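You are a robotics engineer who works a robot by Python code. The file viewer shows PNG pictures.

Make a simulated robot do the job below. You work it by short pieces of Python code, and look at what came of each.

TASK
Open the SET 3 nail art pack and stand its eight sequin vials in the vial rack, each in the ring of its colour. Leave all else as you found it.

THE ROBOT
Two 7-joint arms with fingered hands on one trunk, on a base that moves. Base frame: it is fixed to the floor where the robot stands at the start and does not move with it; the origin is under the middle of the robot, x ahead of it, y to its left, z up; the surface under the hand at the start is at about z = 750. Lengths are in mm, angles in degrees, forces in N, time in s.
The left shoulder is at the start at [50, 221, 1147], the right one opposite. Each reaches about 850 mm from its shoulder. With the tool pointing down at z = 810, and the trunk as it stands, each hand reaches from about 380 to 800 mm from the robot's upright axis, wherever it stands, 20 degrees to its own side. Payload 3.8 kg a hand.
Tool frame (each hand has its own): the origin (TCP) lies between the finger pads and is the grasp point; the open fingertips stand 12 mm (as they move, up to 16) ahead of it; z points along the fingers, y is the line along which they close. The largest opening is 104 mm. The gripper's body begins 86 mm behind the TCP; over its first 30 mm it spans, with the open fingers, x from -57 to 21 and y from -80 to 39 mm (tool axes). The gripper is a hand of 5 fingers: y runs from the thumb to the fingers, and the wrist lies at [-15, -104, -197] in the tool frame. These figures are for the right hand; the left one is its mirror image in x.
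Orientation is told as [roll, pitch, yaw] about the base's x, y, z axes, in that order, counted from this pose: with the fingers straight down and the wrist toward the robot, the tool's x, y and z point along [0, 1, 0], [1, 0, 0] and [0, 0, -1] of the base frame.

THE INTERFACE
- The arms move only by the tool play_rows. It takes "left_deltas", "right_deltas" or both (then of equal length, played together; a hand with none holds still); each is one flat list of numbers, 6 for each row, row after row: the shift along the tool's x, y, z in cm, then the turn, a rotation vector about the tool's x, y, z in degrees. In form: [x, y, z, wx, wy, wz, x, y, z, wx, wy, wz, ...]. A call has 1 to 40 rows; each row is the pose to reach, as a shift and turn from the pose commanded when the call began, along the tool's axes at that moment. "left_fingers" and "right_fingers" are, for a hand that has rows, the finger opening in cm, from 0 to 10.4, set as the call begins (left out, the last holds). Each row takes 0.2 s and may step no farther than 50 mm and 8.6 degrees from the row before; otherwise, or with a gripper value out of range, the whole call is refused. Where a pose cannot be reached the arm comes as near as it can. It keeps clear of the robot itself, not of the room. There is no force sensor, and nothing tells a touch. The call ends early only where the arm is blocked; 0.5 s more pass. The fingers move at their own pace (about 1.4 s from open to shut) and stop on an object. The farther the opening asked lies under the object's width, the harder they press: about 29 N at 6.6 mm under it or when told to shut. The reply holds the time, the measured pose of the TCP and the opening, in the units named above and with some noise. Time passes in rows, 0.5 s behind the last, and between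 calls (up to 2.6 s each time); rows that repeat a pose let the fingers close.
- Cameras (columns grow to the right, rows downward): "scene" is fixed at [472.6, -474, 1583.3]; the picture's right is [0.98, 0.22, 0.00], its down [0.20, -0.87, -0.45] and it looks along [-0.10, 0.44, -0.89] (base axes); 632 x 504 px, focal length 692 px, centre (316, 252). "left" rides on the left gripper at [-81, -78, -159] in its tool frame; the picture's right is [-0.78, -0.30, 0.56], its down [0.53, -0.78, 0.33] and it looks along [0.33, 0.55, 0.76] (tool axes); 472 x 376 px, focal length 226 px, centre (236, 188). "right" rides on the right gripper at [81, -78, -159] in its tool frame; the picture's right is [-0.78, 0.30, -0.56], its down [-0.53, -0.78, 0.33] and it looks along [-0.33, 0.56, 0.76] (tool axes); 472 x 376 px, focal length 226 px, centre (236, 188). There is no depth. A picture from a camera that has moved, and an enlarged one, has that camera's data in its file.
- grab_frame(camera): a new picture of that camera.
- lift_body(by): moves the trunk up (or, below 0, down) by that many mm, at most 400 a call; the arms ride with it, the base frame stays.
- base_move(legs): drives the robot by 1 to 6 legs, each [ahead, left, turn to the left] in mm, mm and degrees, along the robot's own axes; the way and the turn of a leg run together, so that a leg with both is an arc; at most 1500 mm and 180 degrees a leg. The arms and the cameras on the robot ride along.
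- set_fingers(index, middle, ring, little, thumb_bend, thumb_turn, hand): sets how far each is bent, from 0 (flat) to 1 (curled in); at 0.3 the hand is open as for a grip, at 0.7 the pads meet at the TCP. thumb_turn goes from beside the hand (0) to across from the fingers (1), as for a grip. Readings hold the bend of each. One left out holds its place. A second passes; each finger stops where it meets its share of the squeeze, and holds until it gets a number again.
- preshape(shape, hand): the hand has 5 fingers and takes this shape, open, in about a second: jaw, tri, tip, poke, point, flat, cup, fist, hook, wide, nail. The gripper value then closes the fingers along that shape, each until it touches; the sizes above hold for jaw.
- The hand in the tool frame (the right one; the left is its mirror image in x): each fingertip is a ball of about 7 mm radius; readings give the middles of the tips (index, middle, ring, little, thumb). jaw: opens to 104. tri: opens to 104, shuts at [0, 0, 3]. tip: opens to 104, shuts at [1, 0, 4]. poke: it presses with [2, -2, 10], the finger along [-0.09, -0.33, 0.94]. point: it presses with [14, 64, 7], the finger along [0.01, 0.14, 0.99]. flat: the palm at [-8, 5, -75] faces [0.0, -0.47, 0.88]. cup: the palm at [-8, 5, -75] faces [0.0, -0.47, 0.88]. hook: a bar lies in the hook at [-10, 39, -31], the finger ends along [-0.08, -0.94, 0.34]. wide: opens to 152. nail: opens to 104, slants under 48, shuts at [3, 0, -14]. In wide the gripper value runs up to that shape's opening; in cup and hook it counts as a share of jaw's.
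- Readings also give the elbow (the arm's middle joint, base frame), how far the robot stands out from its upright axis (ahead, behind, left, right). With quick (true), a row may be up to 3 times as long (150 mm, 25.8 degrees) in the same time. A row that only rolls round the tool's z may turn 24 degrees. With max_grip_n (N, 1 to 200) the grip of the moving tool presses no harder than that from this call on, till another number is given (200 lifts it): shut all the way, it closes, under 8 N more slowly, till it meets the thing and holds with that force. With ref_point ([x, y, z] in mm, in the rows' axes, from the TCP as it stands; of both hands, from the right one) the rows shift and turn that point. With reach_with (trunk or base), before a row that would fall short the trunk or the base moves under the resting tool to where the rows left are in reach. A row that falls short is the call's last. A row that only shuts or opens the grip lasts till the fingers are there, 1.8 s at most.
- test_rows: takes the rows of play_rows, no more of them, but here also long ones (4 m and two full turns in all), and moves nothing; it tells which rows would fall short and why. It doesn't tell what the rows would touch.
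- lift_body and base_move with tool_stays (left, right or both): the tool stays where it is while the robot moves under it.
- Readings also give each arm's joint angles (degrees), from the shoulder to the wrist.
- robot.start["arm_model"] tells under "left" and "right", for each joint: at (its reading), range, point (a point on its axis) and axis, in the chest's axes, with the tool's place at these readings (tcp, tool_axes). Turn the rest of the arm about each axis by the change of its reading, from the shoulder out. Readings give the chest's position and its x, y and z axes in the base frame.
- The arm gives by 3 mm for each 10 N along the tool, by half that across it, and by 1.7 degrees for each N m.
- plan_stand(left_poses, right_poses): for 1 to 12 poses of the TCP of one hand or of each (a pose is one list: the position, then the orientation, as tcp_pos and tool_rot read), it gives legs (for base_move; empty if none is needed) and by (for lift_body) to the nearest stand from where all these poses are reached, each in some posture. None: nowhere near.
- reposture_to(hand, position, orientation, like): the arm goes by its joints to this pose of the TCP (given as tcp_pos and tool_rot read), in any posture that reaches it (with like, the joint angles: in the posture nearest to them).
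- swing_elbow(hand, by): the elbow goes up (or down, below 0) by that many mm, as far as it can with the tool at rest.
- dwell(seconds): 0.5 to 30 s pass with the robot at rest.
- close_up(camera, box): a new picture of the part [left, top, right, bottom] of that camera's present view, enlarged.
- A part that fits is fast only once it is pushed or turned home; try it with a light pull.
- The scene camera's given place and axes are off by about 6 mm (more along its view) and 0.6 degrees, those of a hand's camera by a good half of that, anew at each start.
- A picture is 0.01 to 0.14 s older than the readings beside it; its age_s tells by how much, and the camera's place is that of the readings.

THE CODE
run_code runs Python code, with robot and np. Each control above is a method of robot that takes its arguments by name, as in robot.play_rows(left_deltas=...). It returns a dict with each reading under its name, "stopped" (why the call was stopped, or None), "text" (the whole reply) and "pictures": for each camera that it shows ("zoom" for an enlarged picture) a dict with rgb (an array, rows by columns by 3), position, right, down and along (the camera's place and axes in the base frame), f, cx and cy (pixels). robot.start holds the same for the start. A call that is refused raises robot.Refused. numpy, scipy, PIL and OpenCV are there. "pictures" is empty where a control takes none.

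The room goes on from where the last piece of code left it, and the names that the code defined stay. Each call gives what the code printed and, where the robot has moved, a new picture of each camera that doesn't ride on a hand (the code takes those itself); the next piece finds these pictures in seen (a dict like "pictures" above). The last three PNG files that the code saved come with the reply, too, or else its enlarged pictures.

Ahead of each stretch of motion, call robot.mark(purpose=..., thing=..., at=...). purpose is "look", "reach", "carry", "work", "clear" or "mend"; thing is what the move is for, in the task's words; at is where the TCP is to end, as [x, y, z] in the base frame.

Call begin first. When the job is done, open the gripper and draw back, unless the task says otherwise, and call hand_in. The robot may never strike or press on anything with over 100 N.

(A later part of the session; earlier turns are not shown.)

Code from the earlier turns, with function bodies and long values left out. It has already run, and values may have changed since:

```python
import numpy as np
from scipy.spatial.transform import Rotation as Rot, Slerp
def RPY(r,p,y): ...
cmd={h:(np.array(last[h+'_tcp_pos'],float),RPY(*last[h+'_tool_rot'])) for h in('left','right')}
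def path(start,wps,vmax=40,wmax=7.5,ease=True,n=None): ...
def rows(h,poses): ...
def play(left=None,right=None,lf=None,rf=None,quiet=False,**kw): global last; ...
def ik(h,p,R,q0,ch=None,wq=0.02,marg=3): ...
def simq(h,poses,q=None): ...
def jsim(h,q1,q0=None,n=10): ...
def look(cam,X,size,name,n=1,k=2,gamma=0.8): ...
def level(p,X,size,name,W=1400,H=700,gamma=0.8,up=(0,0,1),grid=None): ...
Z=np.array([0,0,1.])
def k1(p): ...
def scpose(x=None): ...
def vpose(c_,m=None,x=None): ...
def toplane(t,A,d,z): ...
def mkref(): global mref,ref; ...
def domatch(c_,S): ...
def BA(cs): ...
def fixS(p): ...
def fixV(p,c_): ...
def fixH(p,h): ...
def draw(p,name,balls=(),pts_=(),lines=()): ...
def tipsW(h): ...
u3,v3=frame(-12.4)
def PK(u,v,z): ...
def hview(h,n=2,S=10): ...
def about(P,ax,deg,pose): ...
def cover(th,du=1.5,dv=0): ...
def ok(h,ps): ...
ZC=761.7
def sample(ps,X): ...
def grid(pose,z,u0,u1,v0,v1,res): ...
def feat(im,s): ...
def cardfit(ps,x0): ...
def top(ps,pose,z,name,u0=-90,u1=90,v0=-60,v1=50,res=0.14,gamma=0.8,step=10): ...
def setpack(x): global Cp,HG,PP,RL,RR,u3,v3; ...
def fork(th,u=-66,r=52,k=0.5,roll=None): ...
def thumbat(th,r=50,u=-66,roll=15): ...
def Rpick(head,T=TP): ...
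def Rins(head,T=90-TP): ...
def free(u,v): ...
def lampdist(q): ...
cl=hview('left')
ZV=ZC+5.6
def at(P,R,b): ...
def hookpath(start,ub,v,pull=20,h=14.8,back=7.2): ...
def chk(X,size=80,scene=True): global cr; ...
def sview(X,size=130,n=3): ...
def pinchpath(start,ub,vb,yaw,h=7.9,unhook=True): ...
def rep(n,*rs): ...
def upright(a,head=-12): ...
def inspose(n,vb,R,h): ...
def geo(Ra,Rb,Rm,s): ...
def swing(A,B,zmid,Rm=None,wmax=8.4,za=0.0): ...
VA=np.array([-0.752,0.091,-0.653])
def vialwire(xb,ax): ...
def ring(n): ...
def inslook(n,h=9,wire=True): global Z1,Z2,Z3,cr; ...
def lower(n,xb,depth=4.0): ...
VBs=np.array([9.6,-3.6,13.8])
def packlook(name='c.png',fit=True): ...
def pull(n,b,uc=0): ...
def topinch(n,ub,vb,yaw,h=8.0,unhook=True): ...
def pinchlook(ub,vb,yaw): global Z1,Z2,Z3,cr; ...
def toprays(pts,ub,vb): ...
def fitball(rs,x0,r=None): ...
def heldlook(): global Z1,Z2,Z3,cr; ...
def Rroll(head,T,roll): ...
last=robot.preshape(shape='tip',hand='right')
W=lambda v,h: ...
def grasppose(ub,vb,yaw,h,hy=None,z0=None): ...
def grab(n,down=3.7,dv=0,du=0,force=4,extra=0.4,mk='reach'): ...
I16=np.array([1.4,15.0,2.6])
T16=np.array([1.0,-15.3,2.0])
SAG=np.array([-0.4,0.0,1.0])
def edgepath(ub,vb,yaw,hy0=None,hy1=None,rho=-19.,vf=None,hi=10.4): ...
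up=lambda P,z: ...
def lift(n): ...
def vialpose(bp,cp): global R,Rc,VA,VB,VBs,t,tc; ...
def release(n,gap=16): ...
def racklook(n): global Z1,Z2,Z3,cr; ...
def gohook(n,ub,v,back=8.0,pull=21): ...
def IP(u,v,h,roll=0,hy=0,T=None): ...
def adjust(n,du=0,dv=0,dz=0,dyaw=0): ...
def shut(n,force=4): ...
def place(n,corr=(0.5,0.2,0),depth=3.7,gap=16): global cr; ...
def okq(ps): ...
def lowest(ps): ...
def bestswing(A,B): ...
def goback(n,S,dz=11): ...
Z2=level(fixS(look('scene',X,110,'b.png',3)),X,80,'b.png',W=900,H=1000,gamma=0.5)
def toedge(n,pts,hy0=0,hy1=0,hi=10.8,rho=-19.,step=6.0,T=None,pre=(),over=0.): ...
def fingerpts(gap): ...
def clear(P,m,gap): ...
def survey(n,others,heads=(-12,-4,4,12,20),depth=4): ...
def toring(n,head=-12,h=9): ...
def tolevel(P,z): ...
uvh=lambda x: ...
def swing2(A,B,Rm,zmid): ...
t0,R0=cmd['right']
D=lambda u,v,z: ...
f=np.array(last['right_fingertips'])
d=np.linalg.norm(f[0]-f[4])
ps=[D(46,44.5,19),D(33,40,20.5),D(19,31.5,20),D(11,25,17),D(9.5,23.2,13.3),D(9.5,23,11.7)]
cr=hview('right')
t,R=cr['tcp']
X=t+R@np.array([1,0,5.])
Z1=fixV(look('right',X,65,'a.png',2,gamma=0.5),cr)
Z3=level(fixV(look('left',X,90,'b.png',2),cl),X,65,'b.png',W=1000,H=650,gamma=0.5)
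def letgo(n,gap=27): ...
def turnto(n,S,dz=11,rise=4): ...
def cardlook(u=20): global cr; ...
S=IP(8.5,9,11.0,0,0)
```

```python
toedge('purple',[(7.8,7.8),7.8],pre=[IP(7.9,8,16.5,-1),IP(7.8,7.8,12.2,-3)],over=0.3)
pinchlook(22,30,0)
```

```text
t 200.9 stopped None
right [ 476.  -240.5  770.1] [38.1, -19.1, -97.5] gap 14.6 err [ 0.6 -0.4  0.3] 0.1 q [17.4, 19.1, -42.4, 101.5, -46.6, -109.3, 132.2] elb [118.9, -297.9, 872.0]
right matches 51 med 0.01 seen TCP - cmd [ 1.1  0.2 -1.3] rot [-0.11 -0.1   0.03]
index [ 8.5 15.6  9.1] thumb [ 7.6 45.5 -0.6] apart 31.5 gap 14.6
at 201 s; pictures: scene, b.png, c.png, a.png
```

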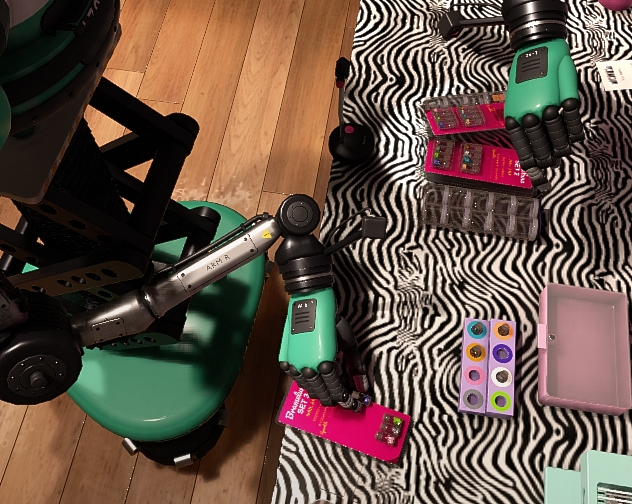

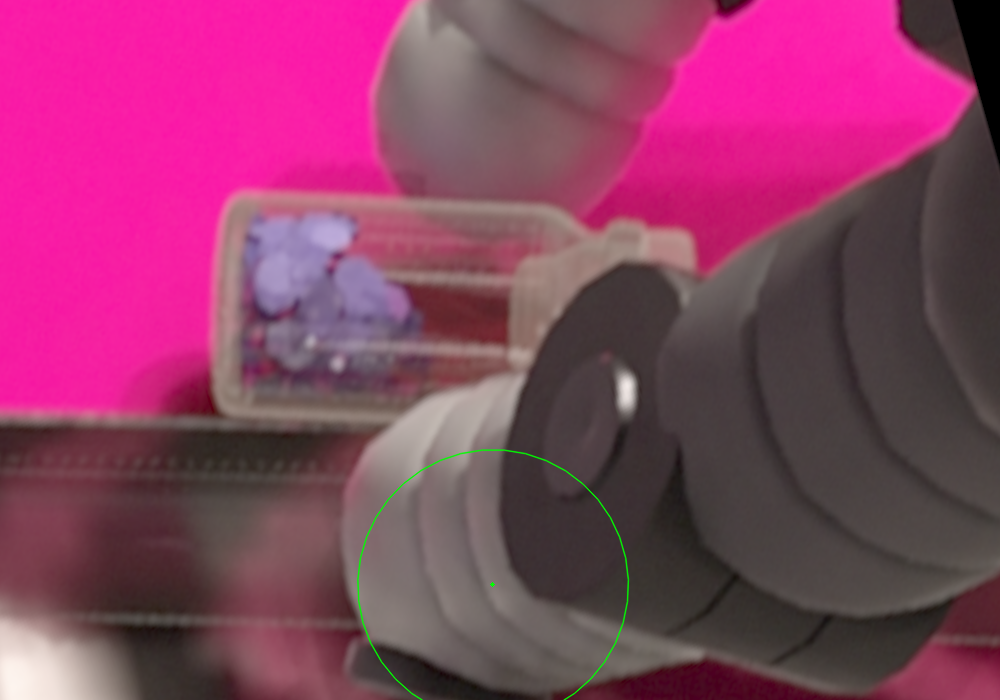

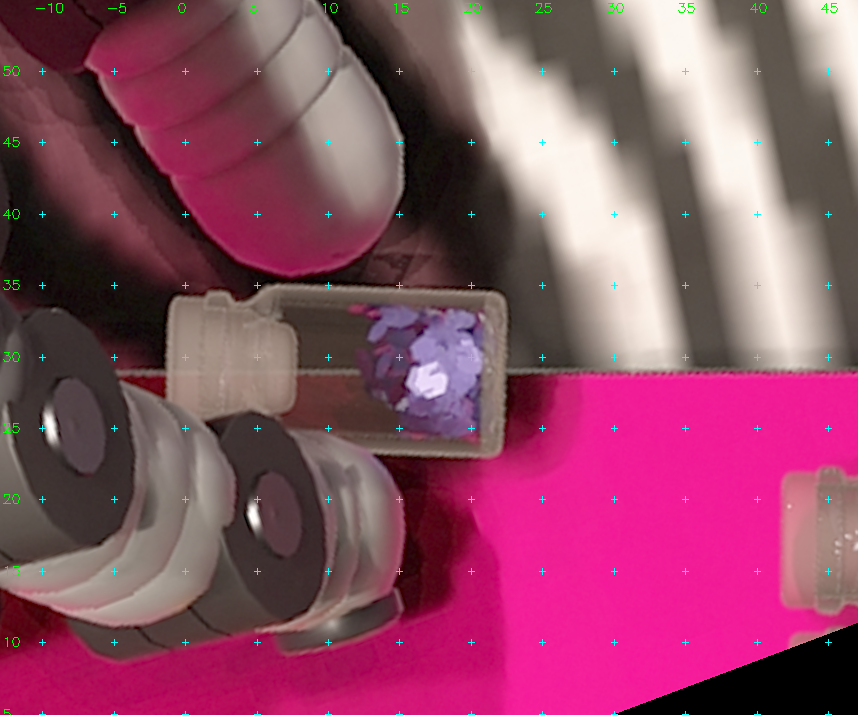

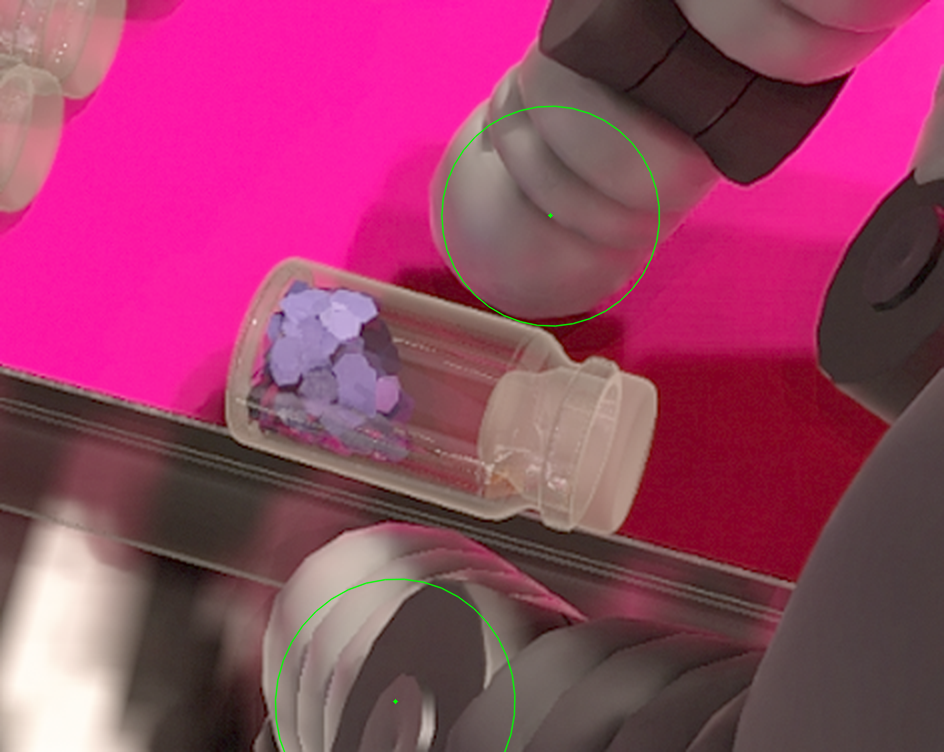

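```python
d=shut('purple')
if 20<d<26: lift('purple')
else: pinchlook(22,30,0)
```

```text
t 202.2 stopped None
right [ 475.9 -240.6  770.4] [38.1, -19.0, -97.5] gap 4.0 err [ 0.5 -0.5  0.6] 0.1 q [17.4, 19.1, -42.4, 101.6, -46.6, -109.3, 132.2] elb [118.9, -297.9, 872.0]
[1.2 8.4 4.5] [ -0.5 -12.6   2.9] 21.1 [0.66, 0.96, 0.99, 0.99, 0.67, 1.0]
t 203.4 stopped None
right [ 476.8 -239.   795.7] [38.1, -19.0, -97.4] gap 2.6 err [ 1.1 -0.9 -0.1] 0.1 q [14.3, 14.7, -36.7, 105.6, -52.9, -107.7, 124.7] elb [105.2, -281.2, 863.4]
[1.2 8.4 4.5] [ -0.5 -12.6   2.9] 21.1 [0.66, 0.98, 0.99, 1.0, 0.67, 1.0]
right matches 67 med 0.02 seen TCP - cmd [ 0.6  0.1 -1.5] rot [ 0.04 -0.11  0.05]
at 203 s; pictures: scene, a.png, b.png, c.png
```

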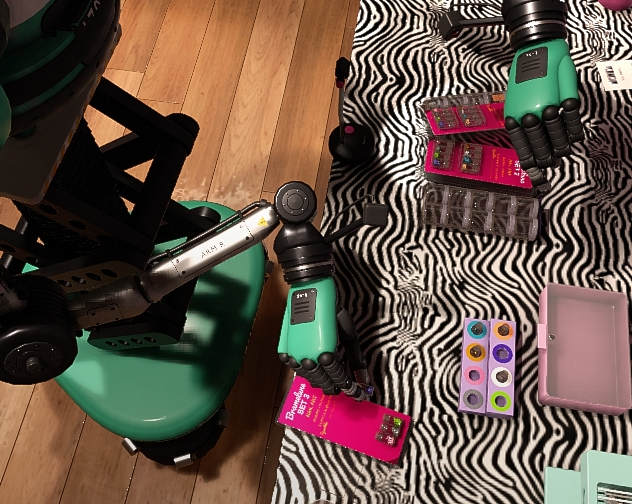

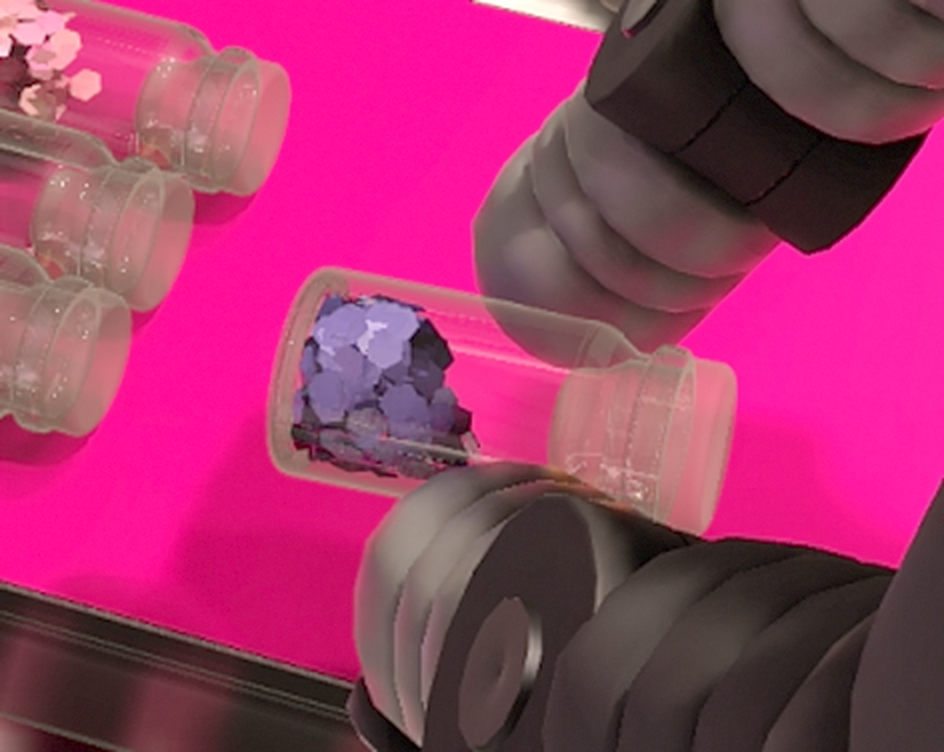

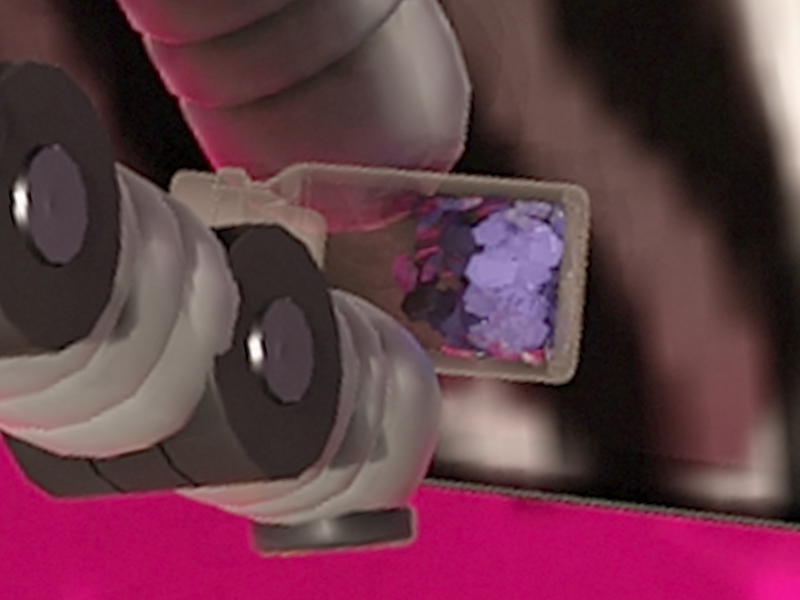

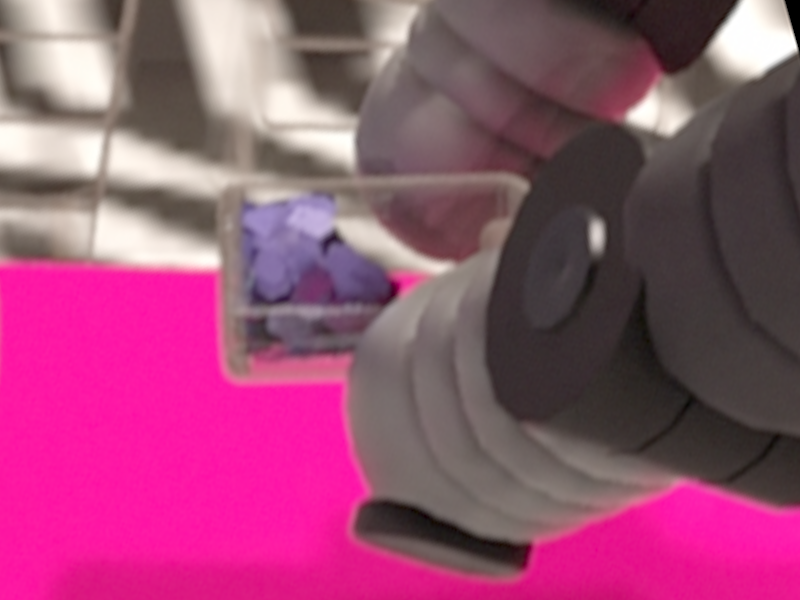

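```python
vialpose([(Z1,299,370),(Z2,583,284),(Z3,223,281)],[(Z1,711,450),(Z2,166,252),(Z3,636,266)])
for dp in(4,2.5):
    print('depth',dp)
    for hd in(0,4,8,12):
        P=inspose('purple',VBs,upright(VA,hd),-dp)
        print(hd,{m:[float(clear(P,m,g)) for g in(9,13.5,16)] for m in('orange','white','gold','teal')})
```

```text
bottom [ 493.2 -238.8  791.9] [0.1, 0.2, 0.1] tool(seen) [12.2 -2.1 11.9] tool(cmd) [11.8 -2.8 13.3]
cap [ 470.2 -237.2  792.9] [0.3, 0.2, 0.1] tool(seen) [-5.6 -0.5 -2.7] tool(cmd) [-6.  -1.1 -1.3]
len 23.1
VA [-0.771  0.071 -0.632] VBs [12.2 -2.1 11.9]
GD 14.3 pinch - axis [-0.1  0.6  0.2]
depth 4
0 {'orange': [-0.1, -1.4, -2.3], 'white': [4.0, 2.5, 1.6], 'gold': [14.2, 15.0, 15.6], 'teal': [13.7, 13.7, 13.8]}
4 {'orange': [1.1, -0.3, -1.2], 'white': [2.8, 1.4, 0.4], 'gold': [15.5, 16.5, 17.1], 'teal': [12.9, 12.8, 12.8]}
8 {'orange': [2.3, 0.9, 0.1], 'white': [1.5, 0.0, -0.8], 'gold': [17.0, 18.1, 18.7], 'teal': [12.2, 12.1, 12.0]}
12 {'orange': [3.5, 2.0, 1.1], 'white': [0.4, -1.3, -2.1], 'gold': [16.1, 17.1, 17.7], 'teal': [11.0, 10.8, 10.8]}
depth 2.5
0 {'orange': [0.6, -0.9, -1.7], 'white': [4.2, 2.6, 1.8], 'gold': [15.2, 16.0, 16.5], 'teal': [15.0, 15.0, 15.0]}
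4 {'orange': [1.6, 0.1, -0.7], 'white': [3.1, 1.5, 0.6], 'gold': [16.5, 17.4, 18.0], 'teal': [14.2, 14.1, 14.1]}
8 {'orange': [2.6, 1.1, 0.3], 'white': [1.9, 0.4, -0.5], 'gold': [17.9, 18.9, 19.5], 'teal': [13.3, 13.2, 13.3]}
12 {'orange': [3.7, 2.2, 1.4], 'white': [0.8, -0.7, -1.6], 'gold': [17.0, 18.0, 18.5], 'teal': [12.2, 12.0, 12.0]}
at 203 s; pictures: a.png, b.png, c.png
```

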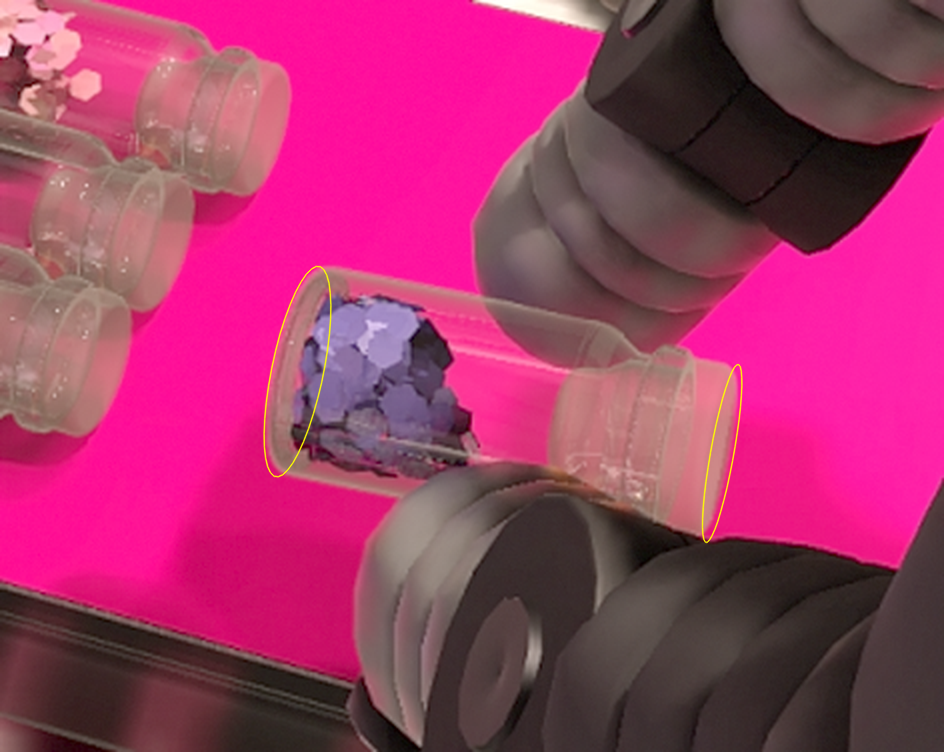

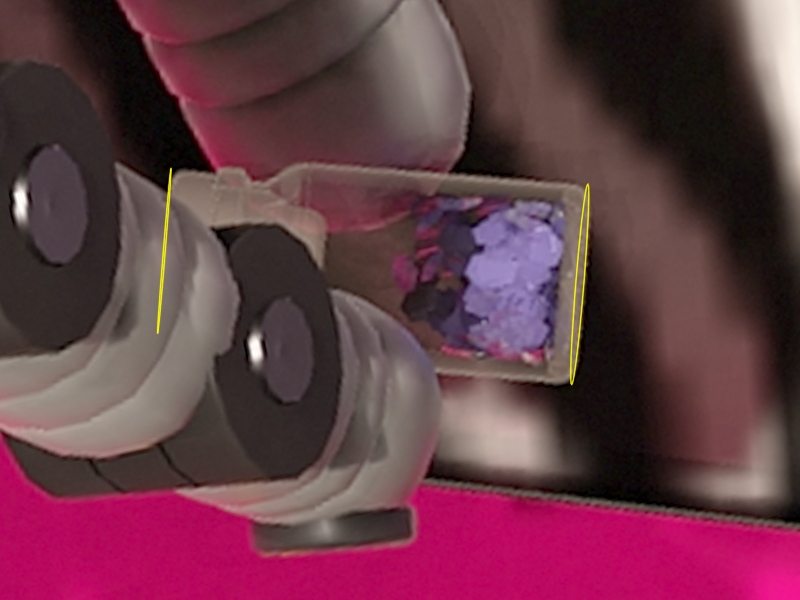

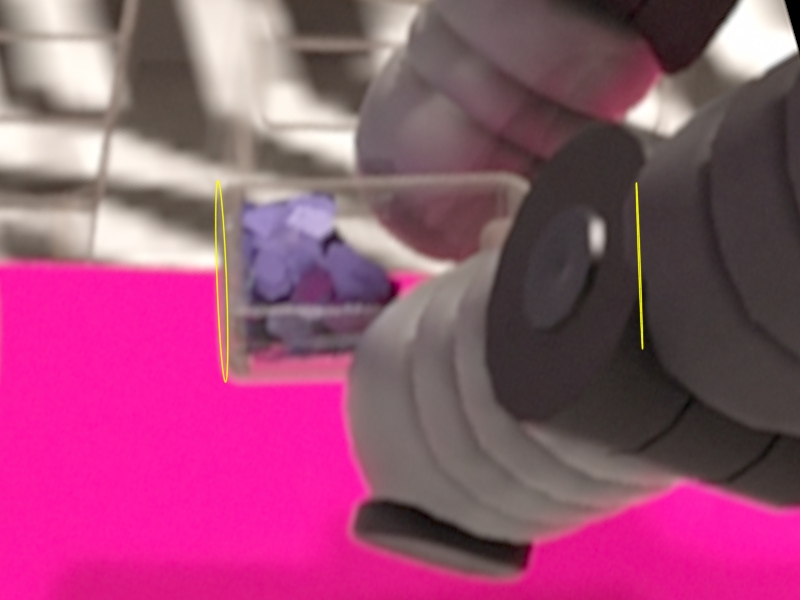

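```python
toring('purple',head=7,h=12)
```

```text
(0, -42, -10) 25 {'wrist': 853, 'cam': 814, 'thumbbase': 822, 'thumbIP': 794, 'little': 807, 'ring': 807, 'palm': 835, 'ti': 793, 'th': 786}
t 208.9 stopped None
right [ 635.8 -149.8  804.2] [-50.6, -4.1, 96.9] gap 2.5 err [0.3 0.  0.3] 0.1 q [73.2, 50.2, -90.2, 81.7, -37.8, 18.1, 45.9] elb [235.8, -429.2, 1057.7]
[1.2 8.4 4.5] [  1.  -12.7   3.4] 21.1
right matches 95 med 0.01 seen TCP - cmd [ 2.4 -0.9  0.1] rot [-0.13  0.01  0.04]
predicted bottom - hole [ 0.1 -0.8 12.4] axis [0.    0.002 1.   ]
at 209 s; pictures: scene, a.png, b.png, c.png
```

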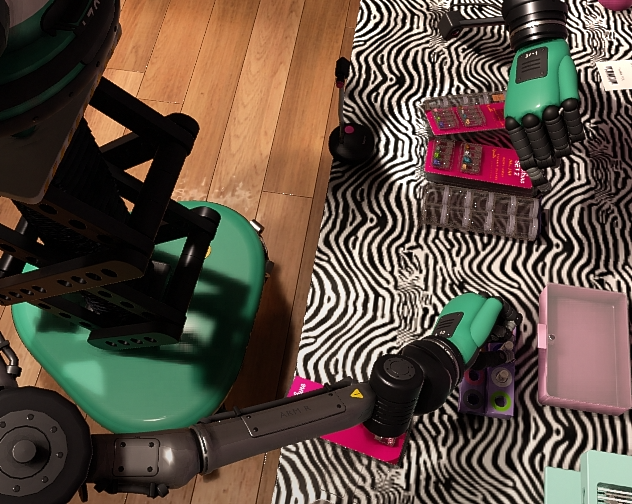

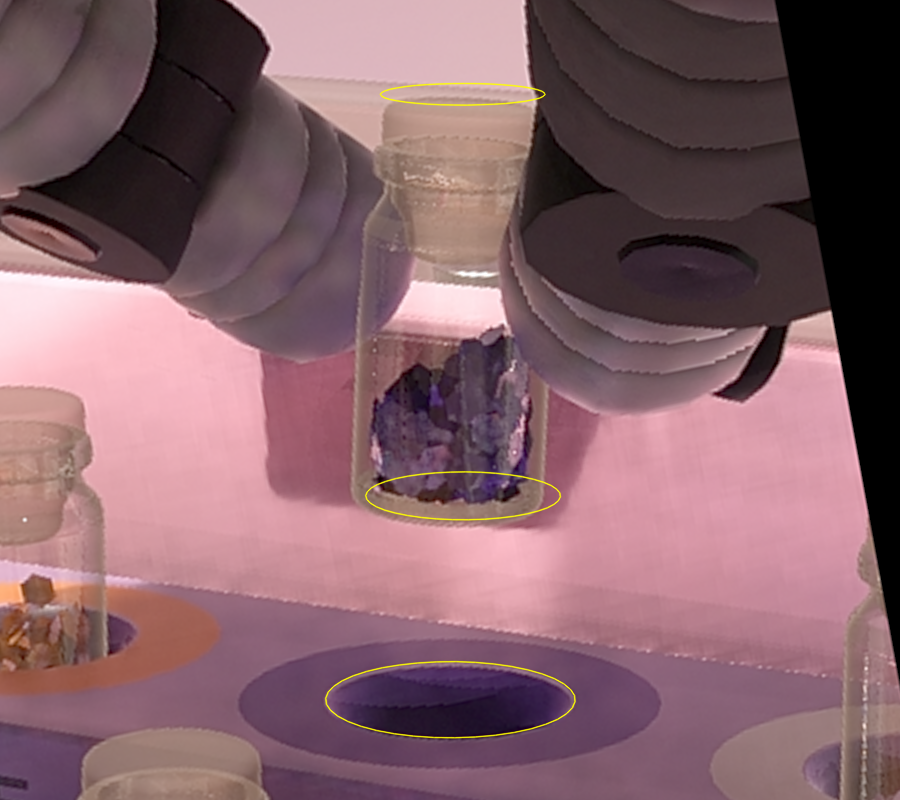

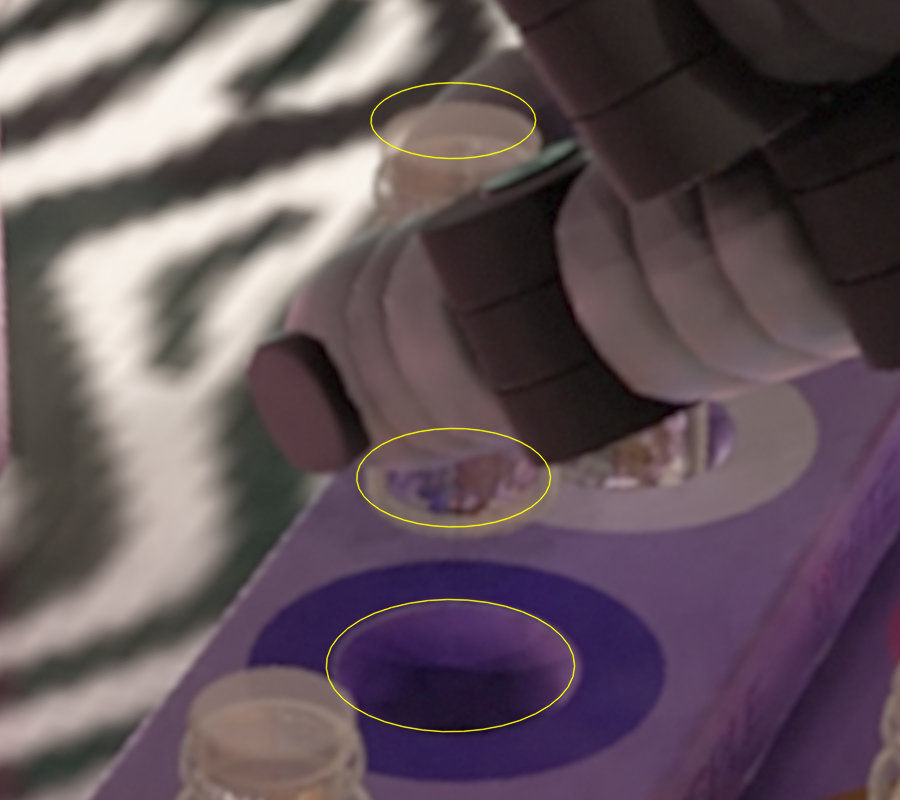

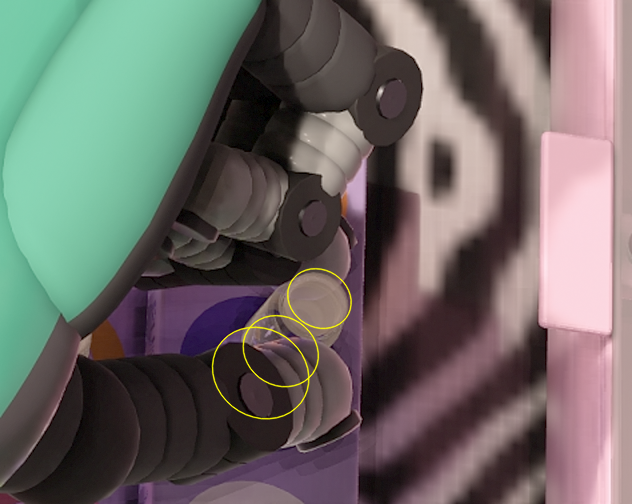

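```python
t,R=cr['tcp'];VBs=VBs+R.T@np.array([-0.45,0.75,-0.4])
place('purple',corr=(0,0,0),depth=3.3,gap=14.5)
```

```text
t 210.2 stopped None
right [ 636.7 -150.1  788. ] [-50.6, -4.1, 96.9] gap 2.5 err [ 0.9 -0.3 -0.6] 0.1 q [70.1, 48.7, -88.1, 79.3, -36.9, 18.5, 42.9] elb [240.2, -423.1, 1046.3]
right matches 66 med 0.02 seen TCP - cmd [ 2.6 -0.2 -0.3] rot [-0.06  0.05 -0.07]
bottom - hole [ 0.1  0.7 -3.7]
t 212.2 stopped None
right [ 623.5 -153.1  801.4] [-50.5, -4.0, 96.8] gap 15.1 err [-0.5 -1.2 -1.2] 0.2 q [72.6, 52.2, -90.5, 84.6, -38.0, 16.8, 45.8] elb [234.0, -433.3, 1057.8]
right matches 110 med 0.02 seen TCP - cmd [ 2.  -1.1 -0.5] rot [-0.08  0.01 -0.08]
at 212 s; pictures: scene, b.png, a.png, c.png
```

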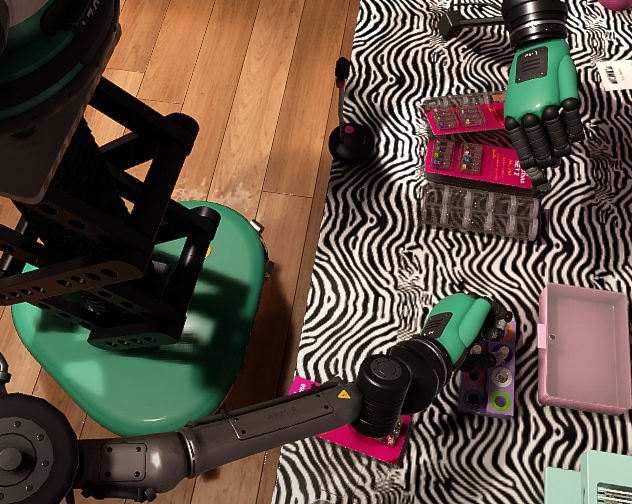

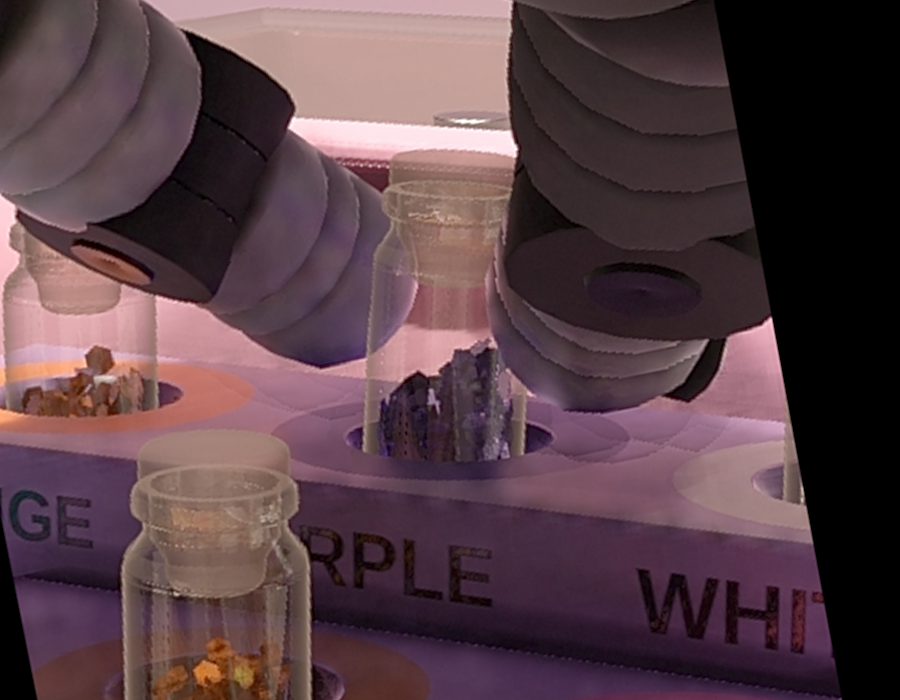

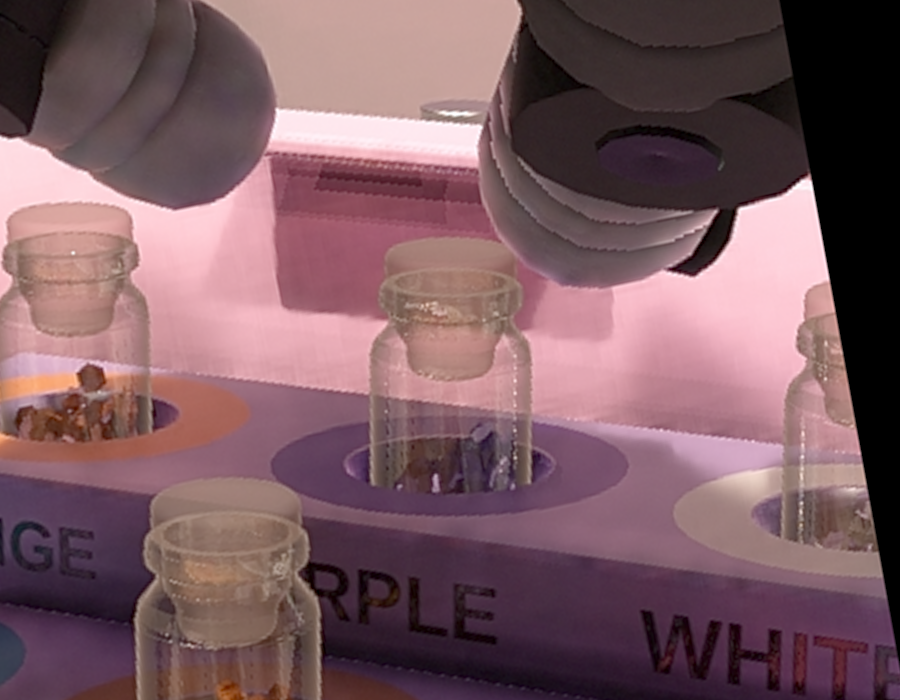

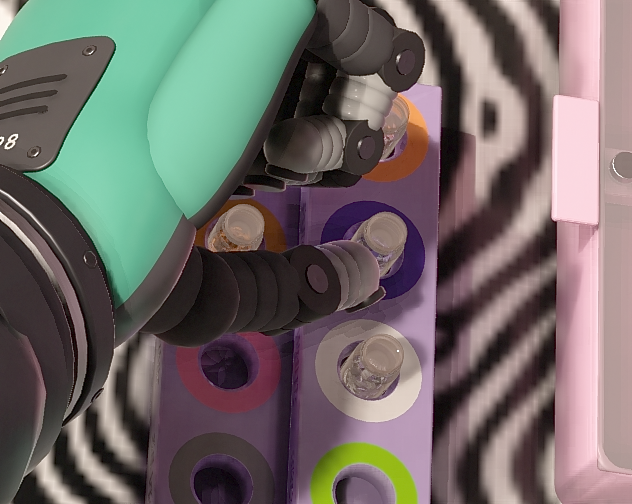

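```python
RE=RPY(0,0,PP[2]);ME=np.array([1.9,-0.1,2.2])
B=at(PK(54.2,5.9,ZC+8.8+16)+SAG,RE,ME)
nxt=[at(PK(10,22,ZC+20),RE,ME)];nxt+=path(nxt[0],[IP(8,8,22)],wmax=25)
A=cmd['right']
for Rm in [(-15,-35,45),(-22,-43,45),(-25,-48,42),(-10,-50,35),(0,-56,20)]:
    ps=swing(A,B,835,Rm=RPY(*Rm));print(Rm,len(ps),okq(ps+nxt)[0],min(lowest(ps).values()))
```

```text
(-15, -35, 45) 16 False 778
(-22, -43, 45) 17 False 778
(-25, -48, 42) 17 False 778
(-10, -50, 35) 18 False 778
(0, -56, 20) 20 False 778
at 212 s; pictures: scene
```

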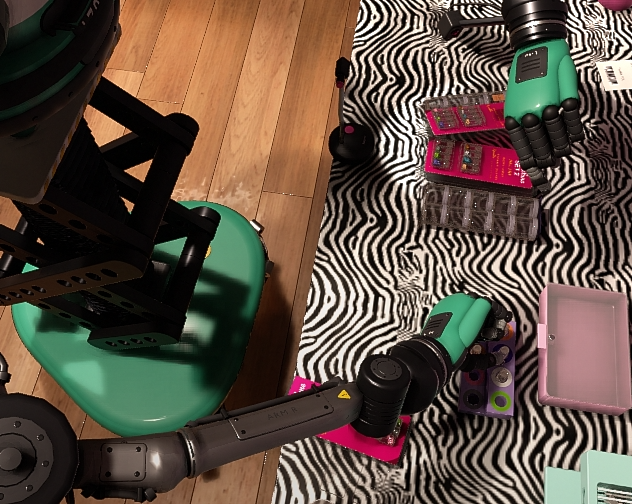

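```python
ps=swing(A,B,835,Rm=RPY(-22,-43,45))
print(okq(ps),okq(ps+nxt))
simq('right',ps[::2])
for Rm in [(-30,-55,45),(-35,-45,45),(-20,-60,30),(0,-62,10),(12,-56,-5),(-40,-30,40),(-45,-15,45),(-45,-40,55),(-20,-40,20),(-30,-30,20)]:
    ps=swing(A,B,835,Rm=RPY(*Rm));print(Rm,len(ps),okq(ps+nxt)[0],lowest(ps))
```

```text
(True, 'every row is in reach\nright fingertips at the last pose, as now bent (base frame): [[536.0, -275.0, 786.0], [516.0, -280.0, 838.0], [511.0, -297.0, 846.0], [508.0, -307.0') (False, 'right hand would fall short: row 23 (row 23: joint 3, 5, 7 at its end (1 is at the shoulder); short by 1.0 mm and 170.0 degrees; another posture of the arm reaches the la')
[ 624. -152.  810.] [ 72.  53. -89.  86. -36.  16.  47.] 0.0 elb [ 229. -437. 1059.] wr [ 492. -284.  934.]
[ 617. -160.  825.] [ 62.  56. -78.  91. -28.  10.  47.] 0.0 elb [ 204. -449. 1043.] wr [ 470. -291.  931.]
[ 604. -175.  833.] [ 46.  58. -61.  96. -22.   6.  47.] 0.0 elb [ 168. -457. 1017.] wr [ 442. -301.  922.]
[ 587. -196.  836.] [ 26.  57. -40. 101. -19.   2.  48.] 0.0 elb [ 124. -455.  986.] wr [ 410. -310.  911.]
[ 568. -218.  834.] [ 13.  56. -28. 107. -16.  -5.  53.] 0.0 elb [  90. -455.  974.] wr [ 379. -313.  910.]
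[ 549. -240.  829.] [ 16.  64. -33. 114.  -1. -23.  54.] 0.0 elb [  95. -477. 1009.] wr [ 366. -304.  941.]
[ 533. -258.  820.] [ 21.  66. -36. 117.  14. -39.  52.] 0.0 elb [ 103. -481. 1020.] wr [ 369. -294.  967.]
[ 523. -270.  806.] [ 27.  62. -37. 116.  25. -55.  51.] 0.0 elb [ 120. -472. 1011.] wr [ 389. -283.  985.]
[ 521. -273.  790.] [ 31.  57. -38. 111.  30. -66.  51.] 0.0 elb [ 141. -456.  995.] wr [ 415. -274.  987.]
(-30, -55, 45) 18 False {'wrist': 803, 'cam': 803, 'thumbbase': 812, 'thumbIP': 797, 'little': 828, 'ring': 813, 'palm': 874, 'ti': 778, 'th': 778}
(-35, -45, 45) 17 False {'wrist': 837, 'cam': 814, 'thumbbase': 826, 'thumbIP': 797, 'little': 828, 'ring': 813, 'palm': 874, 'ti': 778, 'th': 778}
(-20, -60, 30) 20 False {'wrist': 792, 'cam': 800, 'thumbbase': 807, 'thumbIP': 797, 'little': 828, 'ring': 813, 'palm': 868, 'ti': 778, 'th': 778}
(0, -62, 10) 22 False {'wrist': 787, 'cam': 803, 'thumbbase': 806, 'thumbIP': 797, 'little': 828, 'ring': 813, 'palm': 861, 'ti': 778, 'th': 778}
(12, -56, -5) 24 False {'wrist': 806, 'cam': 810, 'thumbbase': 816, 'thumbIP': 797, 'little': 828, 'ring': 813, 'palm': 865, 'ti': 778, 'th': 778}
(-40, -30, 40) 16 False {'wrist': 874, 'cam': 817, 'thumbbase': 834, 'thumbIP': 797, 'little': 828, 'ring': 813, 'palm': 874, 'ti': 778, 'th': 778}
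(-45, -15, 45) 17 False {'wrist': 889, 'cam': 819, 'thumbbase': 835, 'thumbIP': 797, 'little': 828, 'ring': 813, 'palm': 874, 'ti': 778, 'th': 778}
(-45, -40, 55) 19 False {'wrist': 838, 'cam': 805, 'thumbbase': 826, 'thumbIP': 797, 'little': 828, 'ring': 813, 'palm': 874, 'ti': 778, 'th': 778}
(-20, -40, 20) 20 False {'wrist': 865, 'cam': 816, 'thumbbase': 833, 'thumbIP': 797, 'little': 828, 'ring': 813, 'palm': 874, 'ti': 778, 'th': 778}
(-30, -30, 20) 20 False {'wrist': 886, 'cam': 817, 'thumbbase': 833, 'thumbIP': 797, 'little': 828, 'ring': 813, 'palm': 874, 'ti': 778, 'th': 778}
at 212 s; pictures: scene
```

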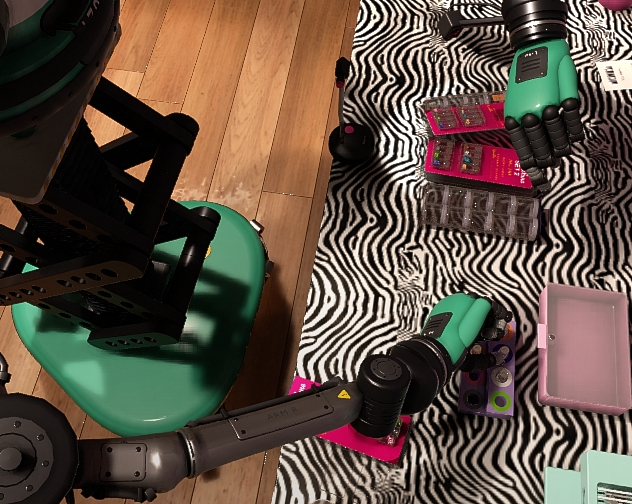

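```python
def viapath(A,B,Rs,zmid,wmax=8.3):
    Q=[A[1]]+list(Rs)+[B[1]];ang=[np.degrees(Rot.from_matrix(a.T@b).magnitude()) for a,b in zip(Q[:-1],Q[1:])];cs=np.r_[0,np.cumsum(ang)]/sum(ang)
    sl=Slerp(cs,Rot.from_matrix(np.array(Q)));n=int(np.ceil(sum(ang)/wmax+1.0));w=np.ones(n);w[0]=w[-1]=0.5;out=[]
    for s in np.cumsum(w)/w.sum():
        s=min(s,1.0);e=s*s*(3-2*s);p=A[0]*(1-e)+B[0]*e;p=p.copy();p[2]+=(np.sin(np.pi*s)**0.7 if s<1 else 0)*max(0,zmid-(A[0][2]+B[0][2])/2)
        out.append((p,sl(s).as_matrix()))
    return out
def via(A,dyaw,dtilt,roll):
    R=A[1];z=R[:,2];side=np.cross(z,Z);side/=np.linalg.norm(side)
    return Rot.from_rotvec(Z*np.radians(dyaw)).as_matrix()@Rot.from_rotvec(side*np.radians(dtilt)).as_matrix()@R@Rot.from_rotvec([0,0,np.radians(roll)]).as_matrix()
print('roll sign',np.degrees(Rot.from_matrix(A[1].T@B[1]).as_rotvec()).round(0))
for roll in(20,0):
    print('roll',roll)
    for dt in(-8,0,8,16):
        print(dt,[('ok' if okq(viapath(A,B,[via(A,dy,dt,roll)],835)+nxt)[0] else '--') for dy in(-5,-12,-20,-28,-36)])
```

```text
roll sign [48. 32. 95.]
roll 20
-8 ['--', '--', '--', '--', '--']
0 ['--', '--', '--', '--', '--']
8 ['--', '--', '--', '--', '--']
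16 ['--', '--', '--', '--', '--']
roll 0
-8 ['--', '--', '--', '--', '--']
0 ['--', '--', '--', '--', '--']
8 ['--', '--', '--', '--', '--']
16 ['--', '--', '--', '--', '--']
at 212 s; pictures: scene
```

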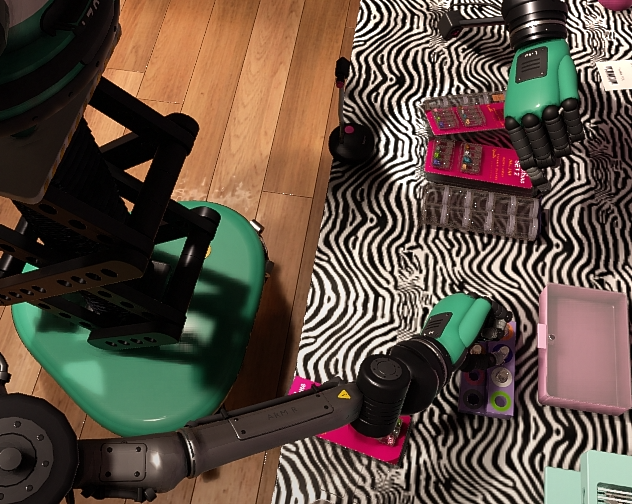

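```python
print([ (np.round(j['range'])) for j in robot.start['arm_model']['right']['joints']] if 'joints' in robot.start['arm_model']['right'] else robot.start['arm_model']['right'].keys())
print('direct to pick', [(Rm,okq(swing(A,IP(8,8,22),838,Rm=RPY(*Rm)))[0]) for Rm in[(0,-42,-10),(12,-56,-5),(20,-62,-5),(25,-50,0),(30,-45,10)]])
res=[]
for Rm in [(r,p,y) for r in(0,15,30) for p in(-35,-48,-58) for y in(25,45,65)]:
    ps=viapath(A,B,[RPY(*Rm)],838)
    if len(ps)<=26 and okq(ps+nxt)[0]: print(Rm,len(ps),lowest(ps))
```

```text
dict_keys(['at', 'range', 'point', 'axis', 'slides', 'tcp', 'tool_axes'])
direct to pick [((0, -42, -10), False), ((12, -56, -5), True), ((20, -62, -5), True), ((25, -50, 0), True), ((30, -45, 10), True)]
at 212 s; pictures: scene
```

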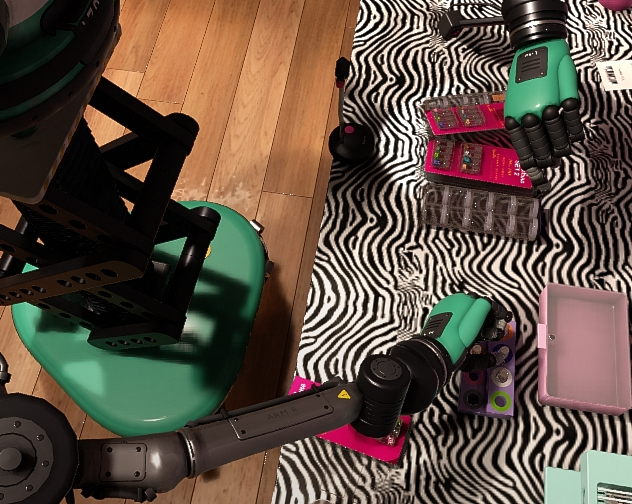

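```python
print(np.round(robot.start['arm_model']['right']['range']))
N0=at(PK(10,22,ZC+20),RE,ME);turn=path(N0,[IP(8,8,22)],wmax=8.0)
for Rm in[(-22,-43,45),(12,-56,-5)]:
    ps=swing(A,B,835,Rm=RPY(*Rm))
    for k in(0,4,7,10,12,14):
        r=robot.test_rows(right_deltas=rows('right',ps+[N0]+turn[:k]));print(Rm,k,r['text'][:150].split('\n')[0])
print([k for k in r.keys()])
for name,R_ in dict(yawp=RPY(0,0,70),rollp=RPY(-35,0,-7),pitchp=RPY(0,30,-7)).items():
    print(name,okq(swing(A,B,835,Rm=RPY(-22,-43,45))+path(B,[(B[0],R_)],wmax=20))[1][:120])
```

```text
[[ -66.  170.]
 [ -23.  147.]
 [-147.  147.]
 [   2.  144.]
 [-164.  164.]
 [-115.  115.]
 [-172.  172.]]
(-22, -43, 45) 0 every row is in reach
(-22, -43, 45) 4 every row is in reach
(-22, -43, 45) 7 every row is in reach
(-22, -43, 45) 10 every row is in reach
(-22, -43, 45) 12 every row is in reach
(-22, -43, 45) 14 right hand would fall short: row 31, 32 (row 31: joint 3, 5 at its end (1 is at the shoulder); short by 2.0 mm and 171.0 degrees; another posture of t
(12, -56, -5) 0 every row is in reach
(12, -56, -5) 4 every row is in reach
(12, -56, -5) 7 every row is in reach
(12, -56, -5) 10 every row is in reach
(12, -56, -5) 12 every row is in reach
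(12, -56, -5) 14 right hand would fall short: row 38, 39 (row 38: joint 3, 5 at its end (1 is at the shoulder); short by 2.0 mm and 171.0 degrees; another posture of t
['stopped', 'text', 'right hand would fall short', 'right fingertips at the last pose, as now bent (base frame)', 'pictures']
yawp every row is in reach
right fingertips at the last pose, as now bent (base frame): [[526.0, -259.0, 786.0], [527.0, -279
rollp every row is in reach
right fingertips at the last pose, as now bent (base frame): [[536.0, -277.0, 787.0], [520.0, -251
pitchp every row is in reach
right fingertips at the last pose, as now bent (base frame): [[532.0, -274.0, 779.0], [540.0, -283
at 212 s; pictures: scene
```

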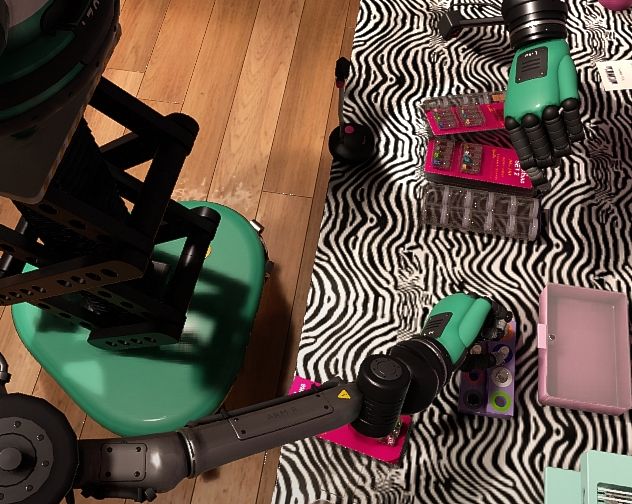

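```python
chkpick=[N0]+turn[1::2]
for Rm in[(12,-56,-5),(25,-50,0),(30,-45,10),(40,-45,15)]:
    base=swing(A,IP(8,8,22),838,Rm=RPY(*Rm));out=[]
    for k in(4,6,8,10,12):
        M=base[k-1];ps=base[:k]+path(M,[(B[0]+Z*14,B[1]@Rot.from_rotvec(Rot.from_matrix(B[1].T@M[1]).as_rotvec()*0.12).as_matrix()),B],wmax=8.0,ease=False)
        out.append((k,len(ps),okq(ps+chkpick)[0]))
    print(Rm,out)
q1,e=ik('right',B[0],B[1],np.array([25,40,-35,110,28,-70,55.]));print(q1.round(0),e)
jsim('right',q1)
```

```text
(12, -56, -5) [(4, 16, False), (6, 16, False), (8, 17, False), (10, 18, False), (12, 20, False)]
(25, -50, 0) [(4, 16, False), (6, 17, False), (8, 17, False), (10, 18, False), (12, 20, False)]
(30, -45, 10) [(4, 16, False), (6, 17, False), (8, 18, False), (10, 19, False), (12, 20, False)]
(40, -45, 15) [(4, 16, False), (6, 17, False), (8, 19, False), (10, 20, False), (12, 21, False)]
[ 26.  52. -31. 111.  28. -68.  46.] 0.002316659210832795
0.0 [ 624. -154.  803.] [-50.7  -4.   96.8] idx [615. -95. 800.] th [ 632. -213.  797.] cam [ 460. -254.  835.] elb [ 232. -435. 1060.]
0.1 [ 637. -146.  824.] [-51.3 -12.6  87.6] idx [638. -87. 830.] th [ 637. -205.  809.] cam [ 459. -223.  842.] elb [ 226. -435. 1049.]
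0.2 [ 648. -150.  840.] [-49.2 -20.3  77.3] idx [659. -93. 854.] th [ 637. -205.  818.] cam [ 460. -198.  853.] elb [ 219. -435. 1037.]
0.3 [ 654. -162.  849.] [-44.3 -26.4  65.5] idx [ 676. -110.  870.] th [ 634. -211.  821.] cam [ 461. -178.  866.] elb [ 211. -435. 1027.]
0.4 [ 655. -179.  852.] [-37.  -30.1  52.3] idx [ 686. -135.  876.] th [ 625. -220.  821.] cam [ 463. -166.  881.] elb [ 202. -436. 1017.]
0.5 [ 650. -199.  848.] [-28.3 -30.8  38.5] idx [ 689. -163.  874.] th [ 611. -232.  816.] cam [ 465. -159.  895.] elb [ 192. -437. 1008.]
0.6 [ 637. -220.  839.] [-19.7 -28.6  25.4] idx [ 684. -192.  863.] th [ 590. -242.  808.] cam [ 466. -157.  909.] elb [ 181. -438.  999.]
0.7 [ 617. -238.  826.] [-12.2 -23.8  14.1] idx [ 670. -219.  846.] th [ 565. -252.  800.] cam [ 466. -159.  921.] elb [ 170. -439.  992.]
0.8 [ 591. -253.  812.] [ -6.6 -17.    4.9] idx [ 648. -243.  826.] th [ 534. -258.  793.] cam [ 465. -165.  932.] elb [ 158. -441.  985.]
0.9 [ 558. -265.  800.] [-2.6 -8.9 -2.2] idx [ 617. -261.  805.] th [ 499. -263.  788.] cam [ 461. -173.  941.] elb [ 146. -442.  979.]
1.0 [ 521. -273.  790.] [-0.  -0.  -7.5] idx [ 580. -275.  787.] th [ 461. -265.  788.] cam [ 454. -182.  949.] elb [ 133. -444.  974.]
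at 212 s; pictures: scene
```

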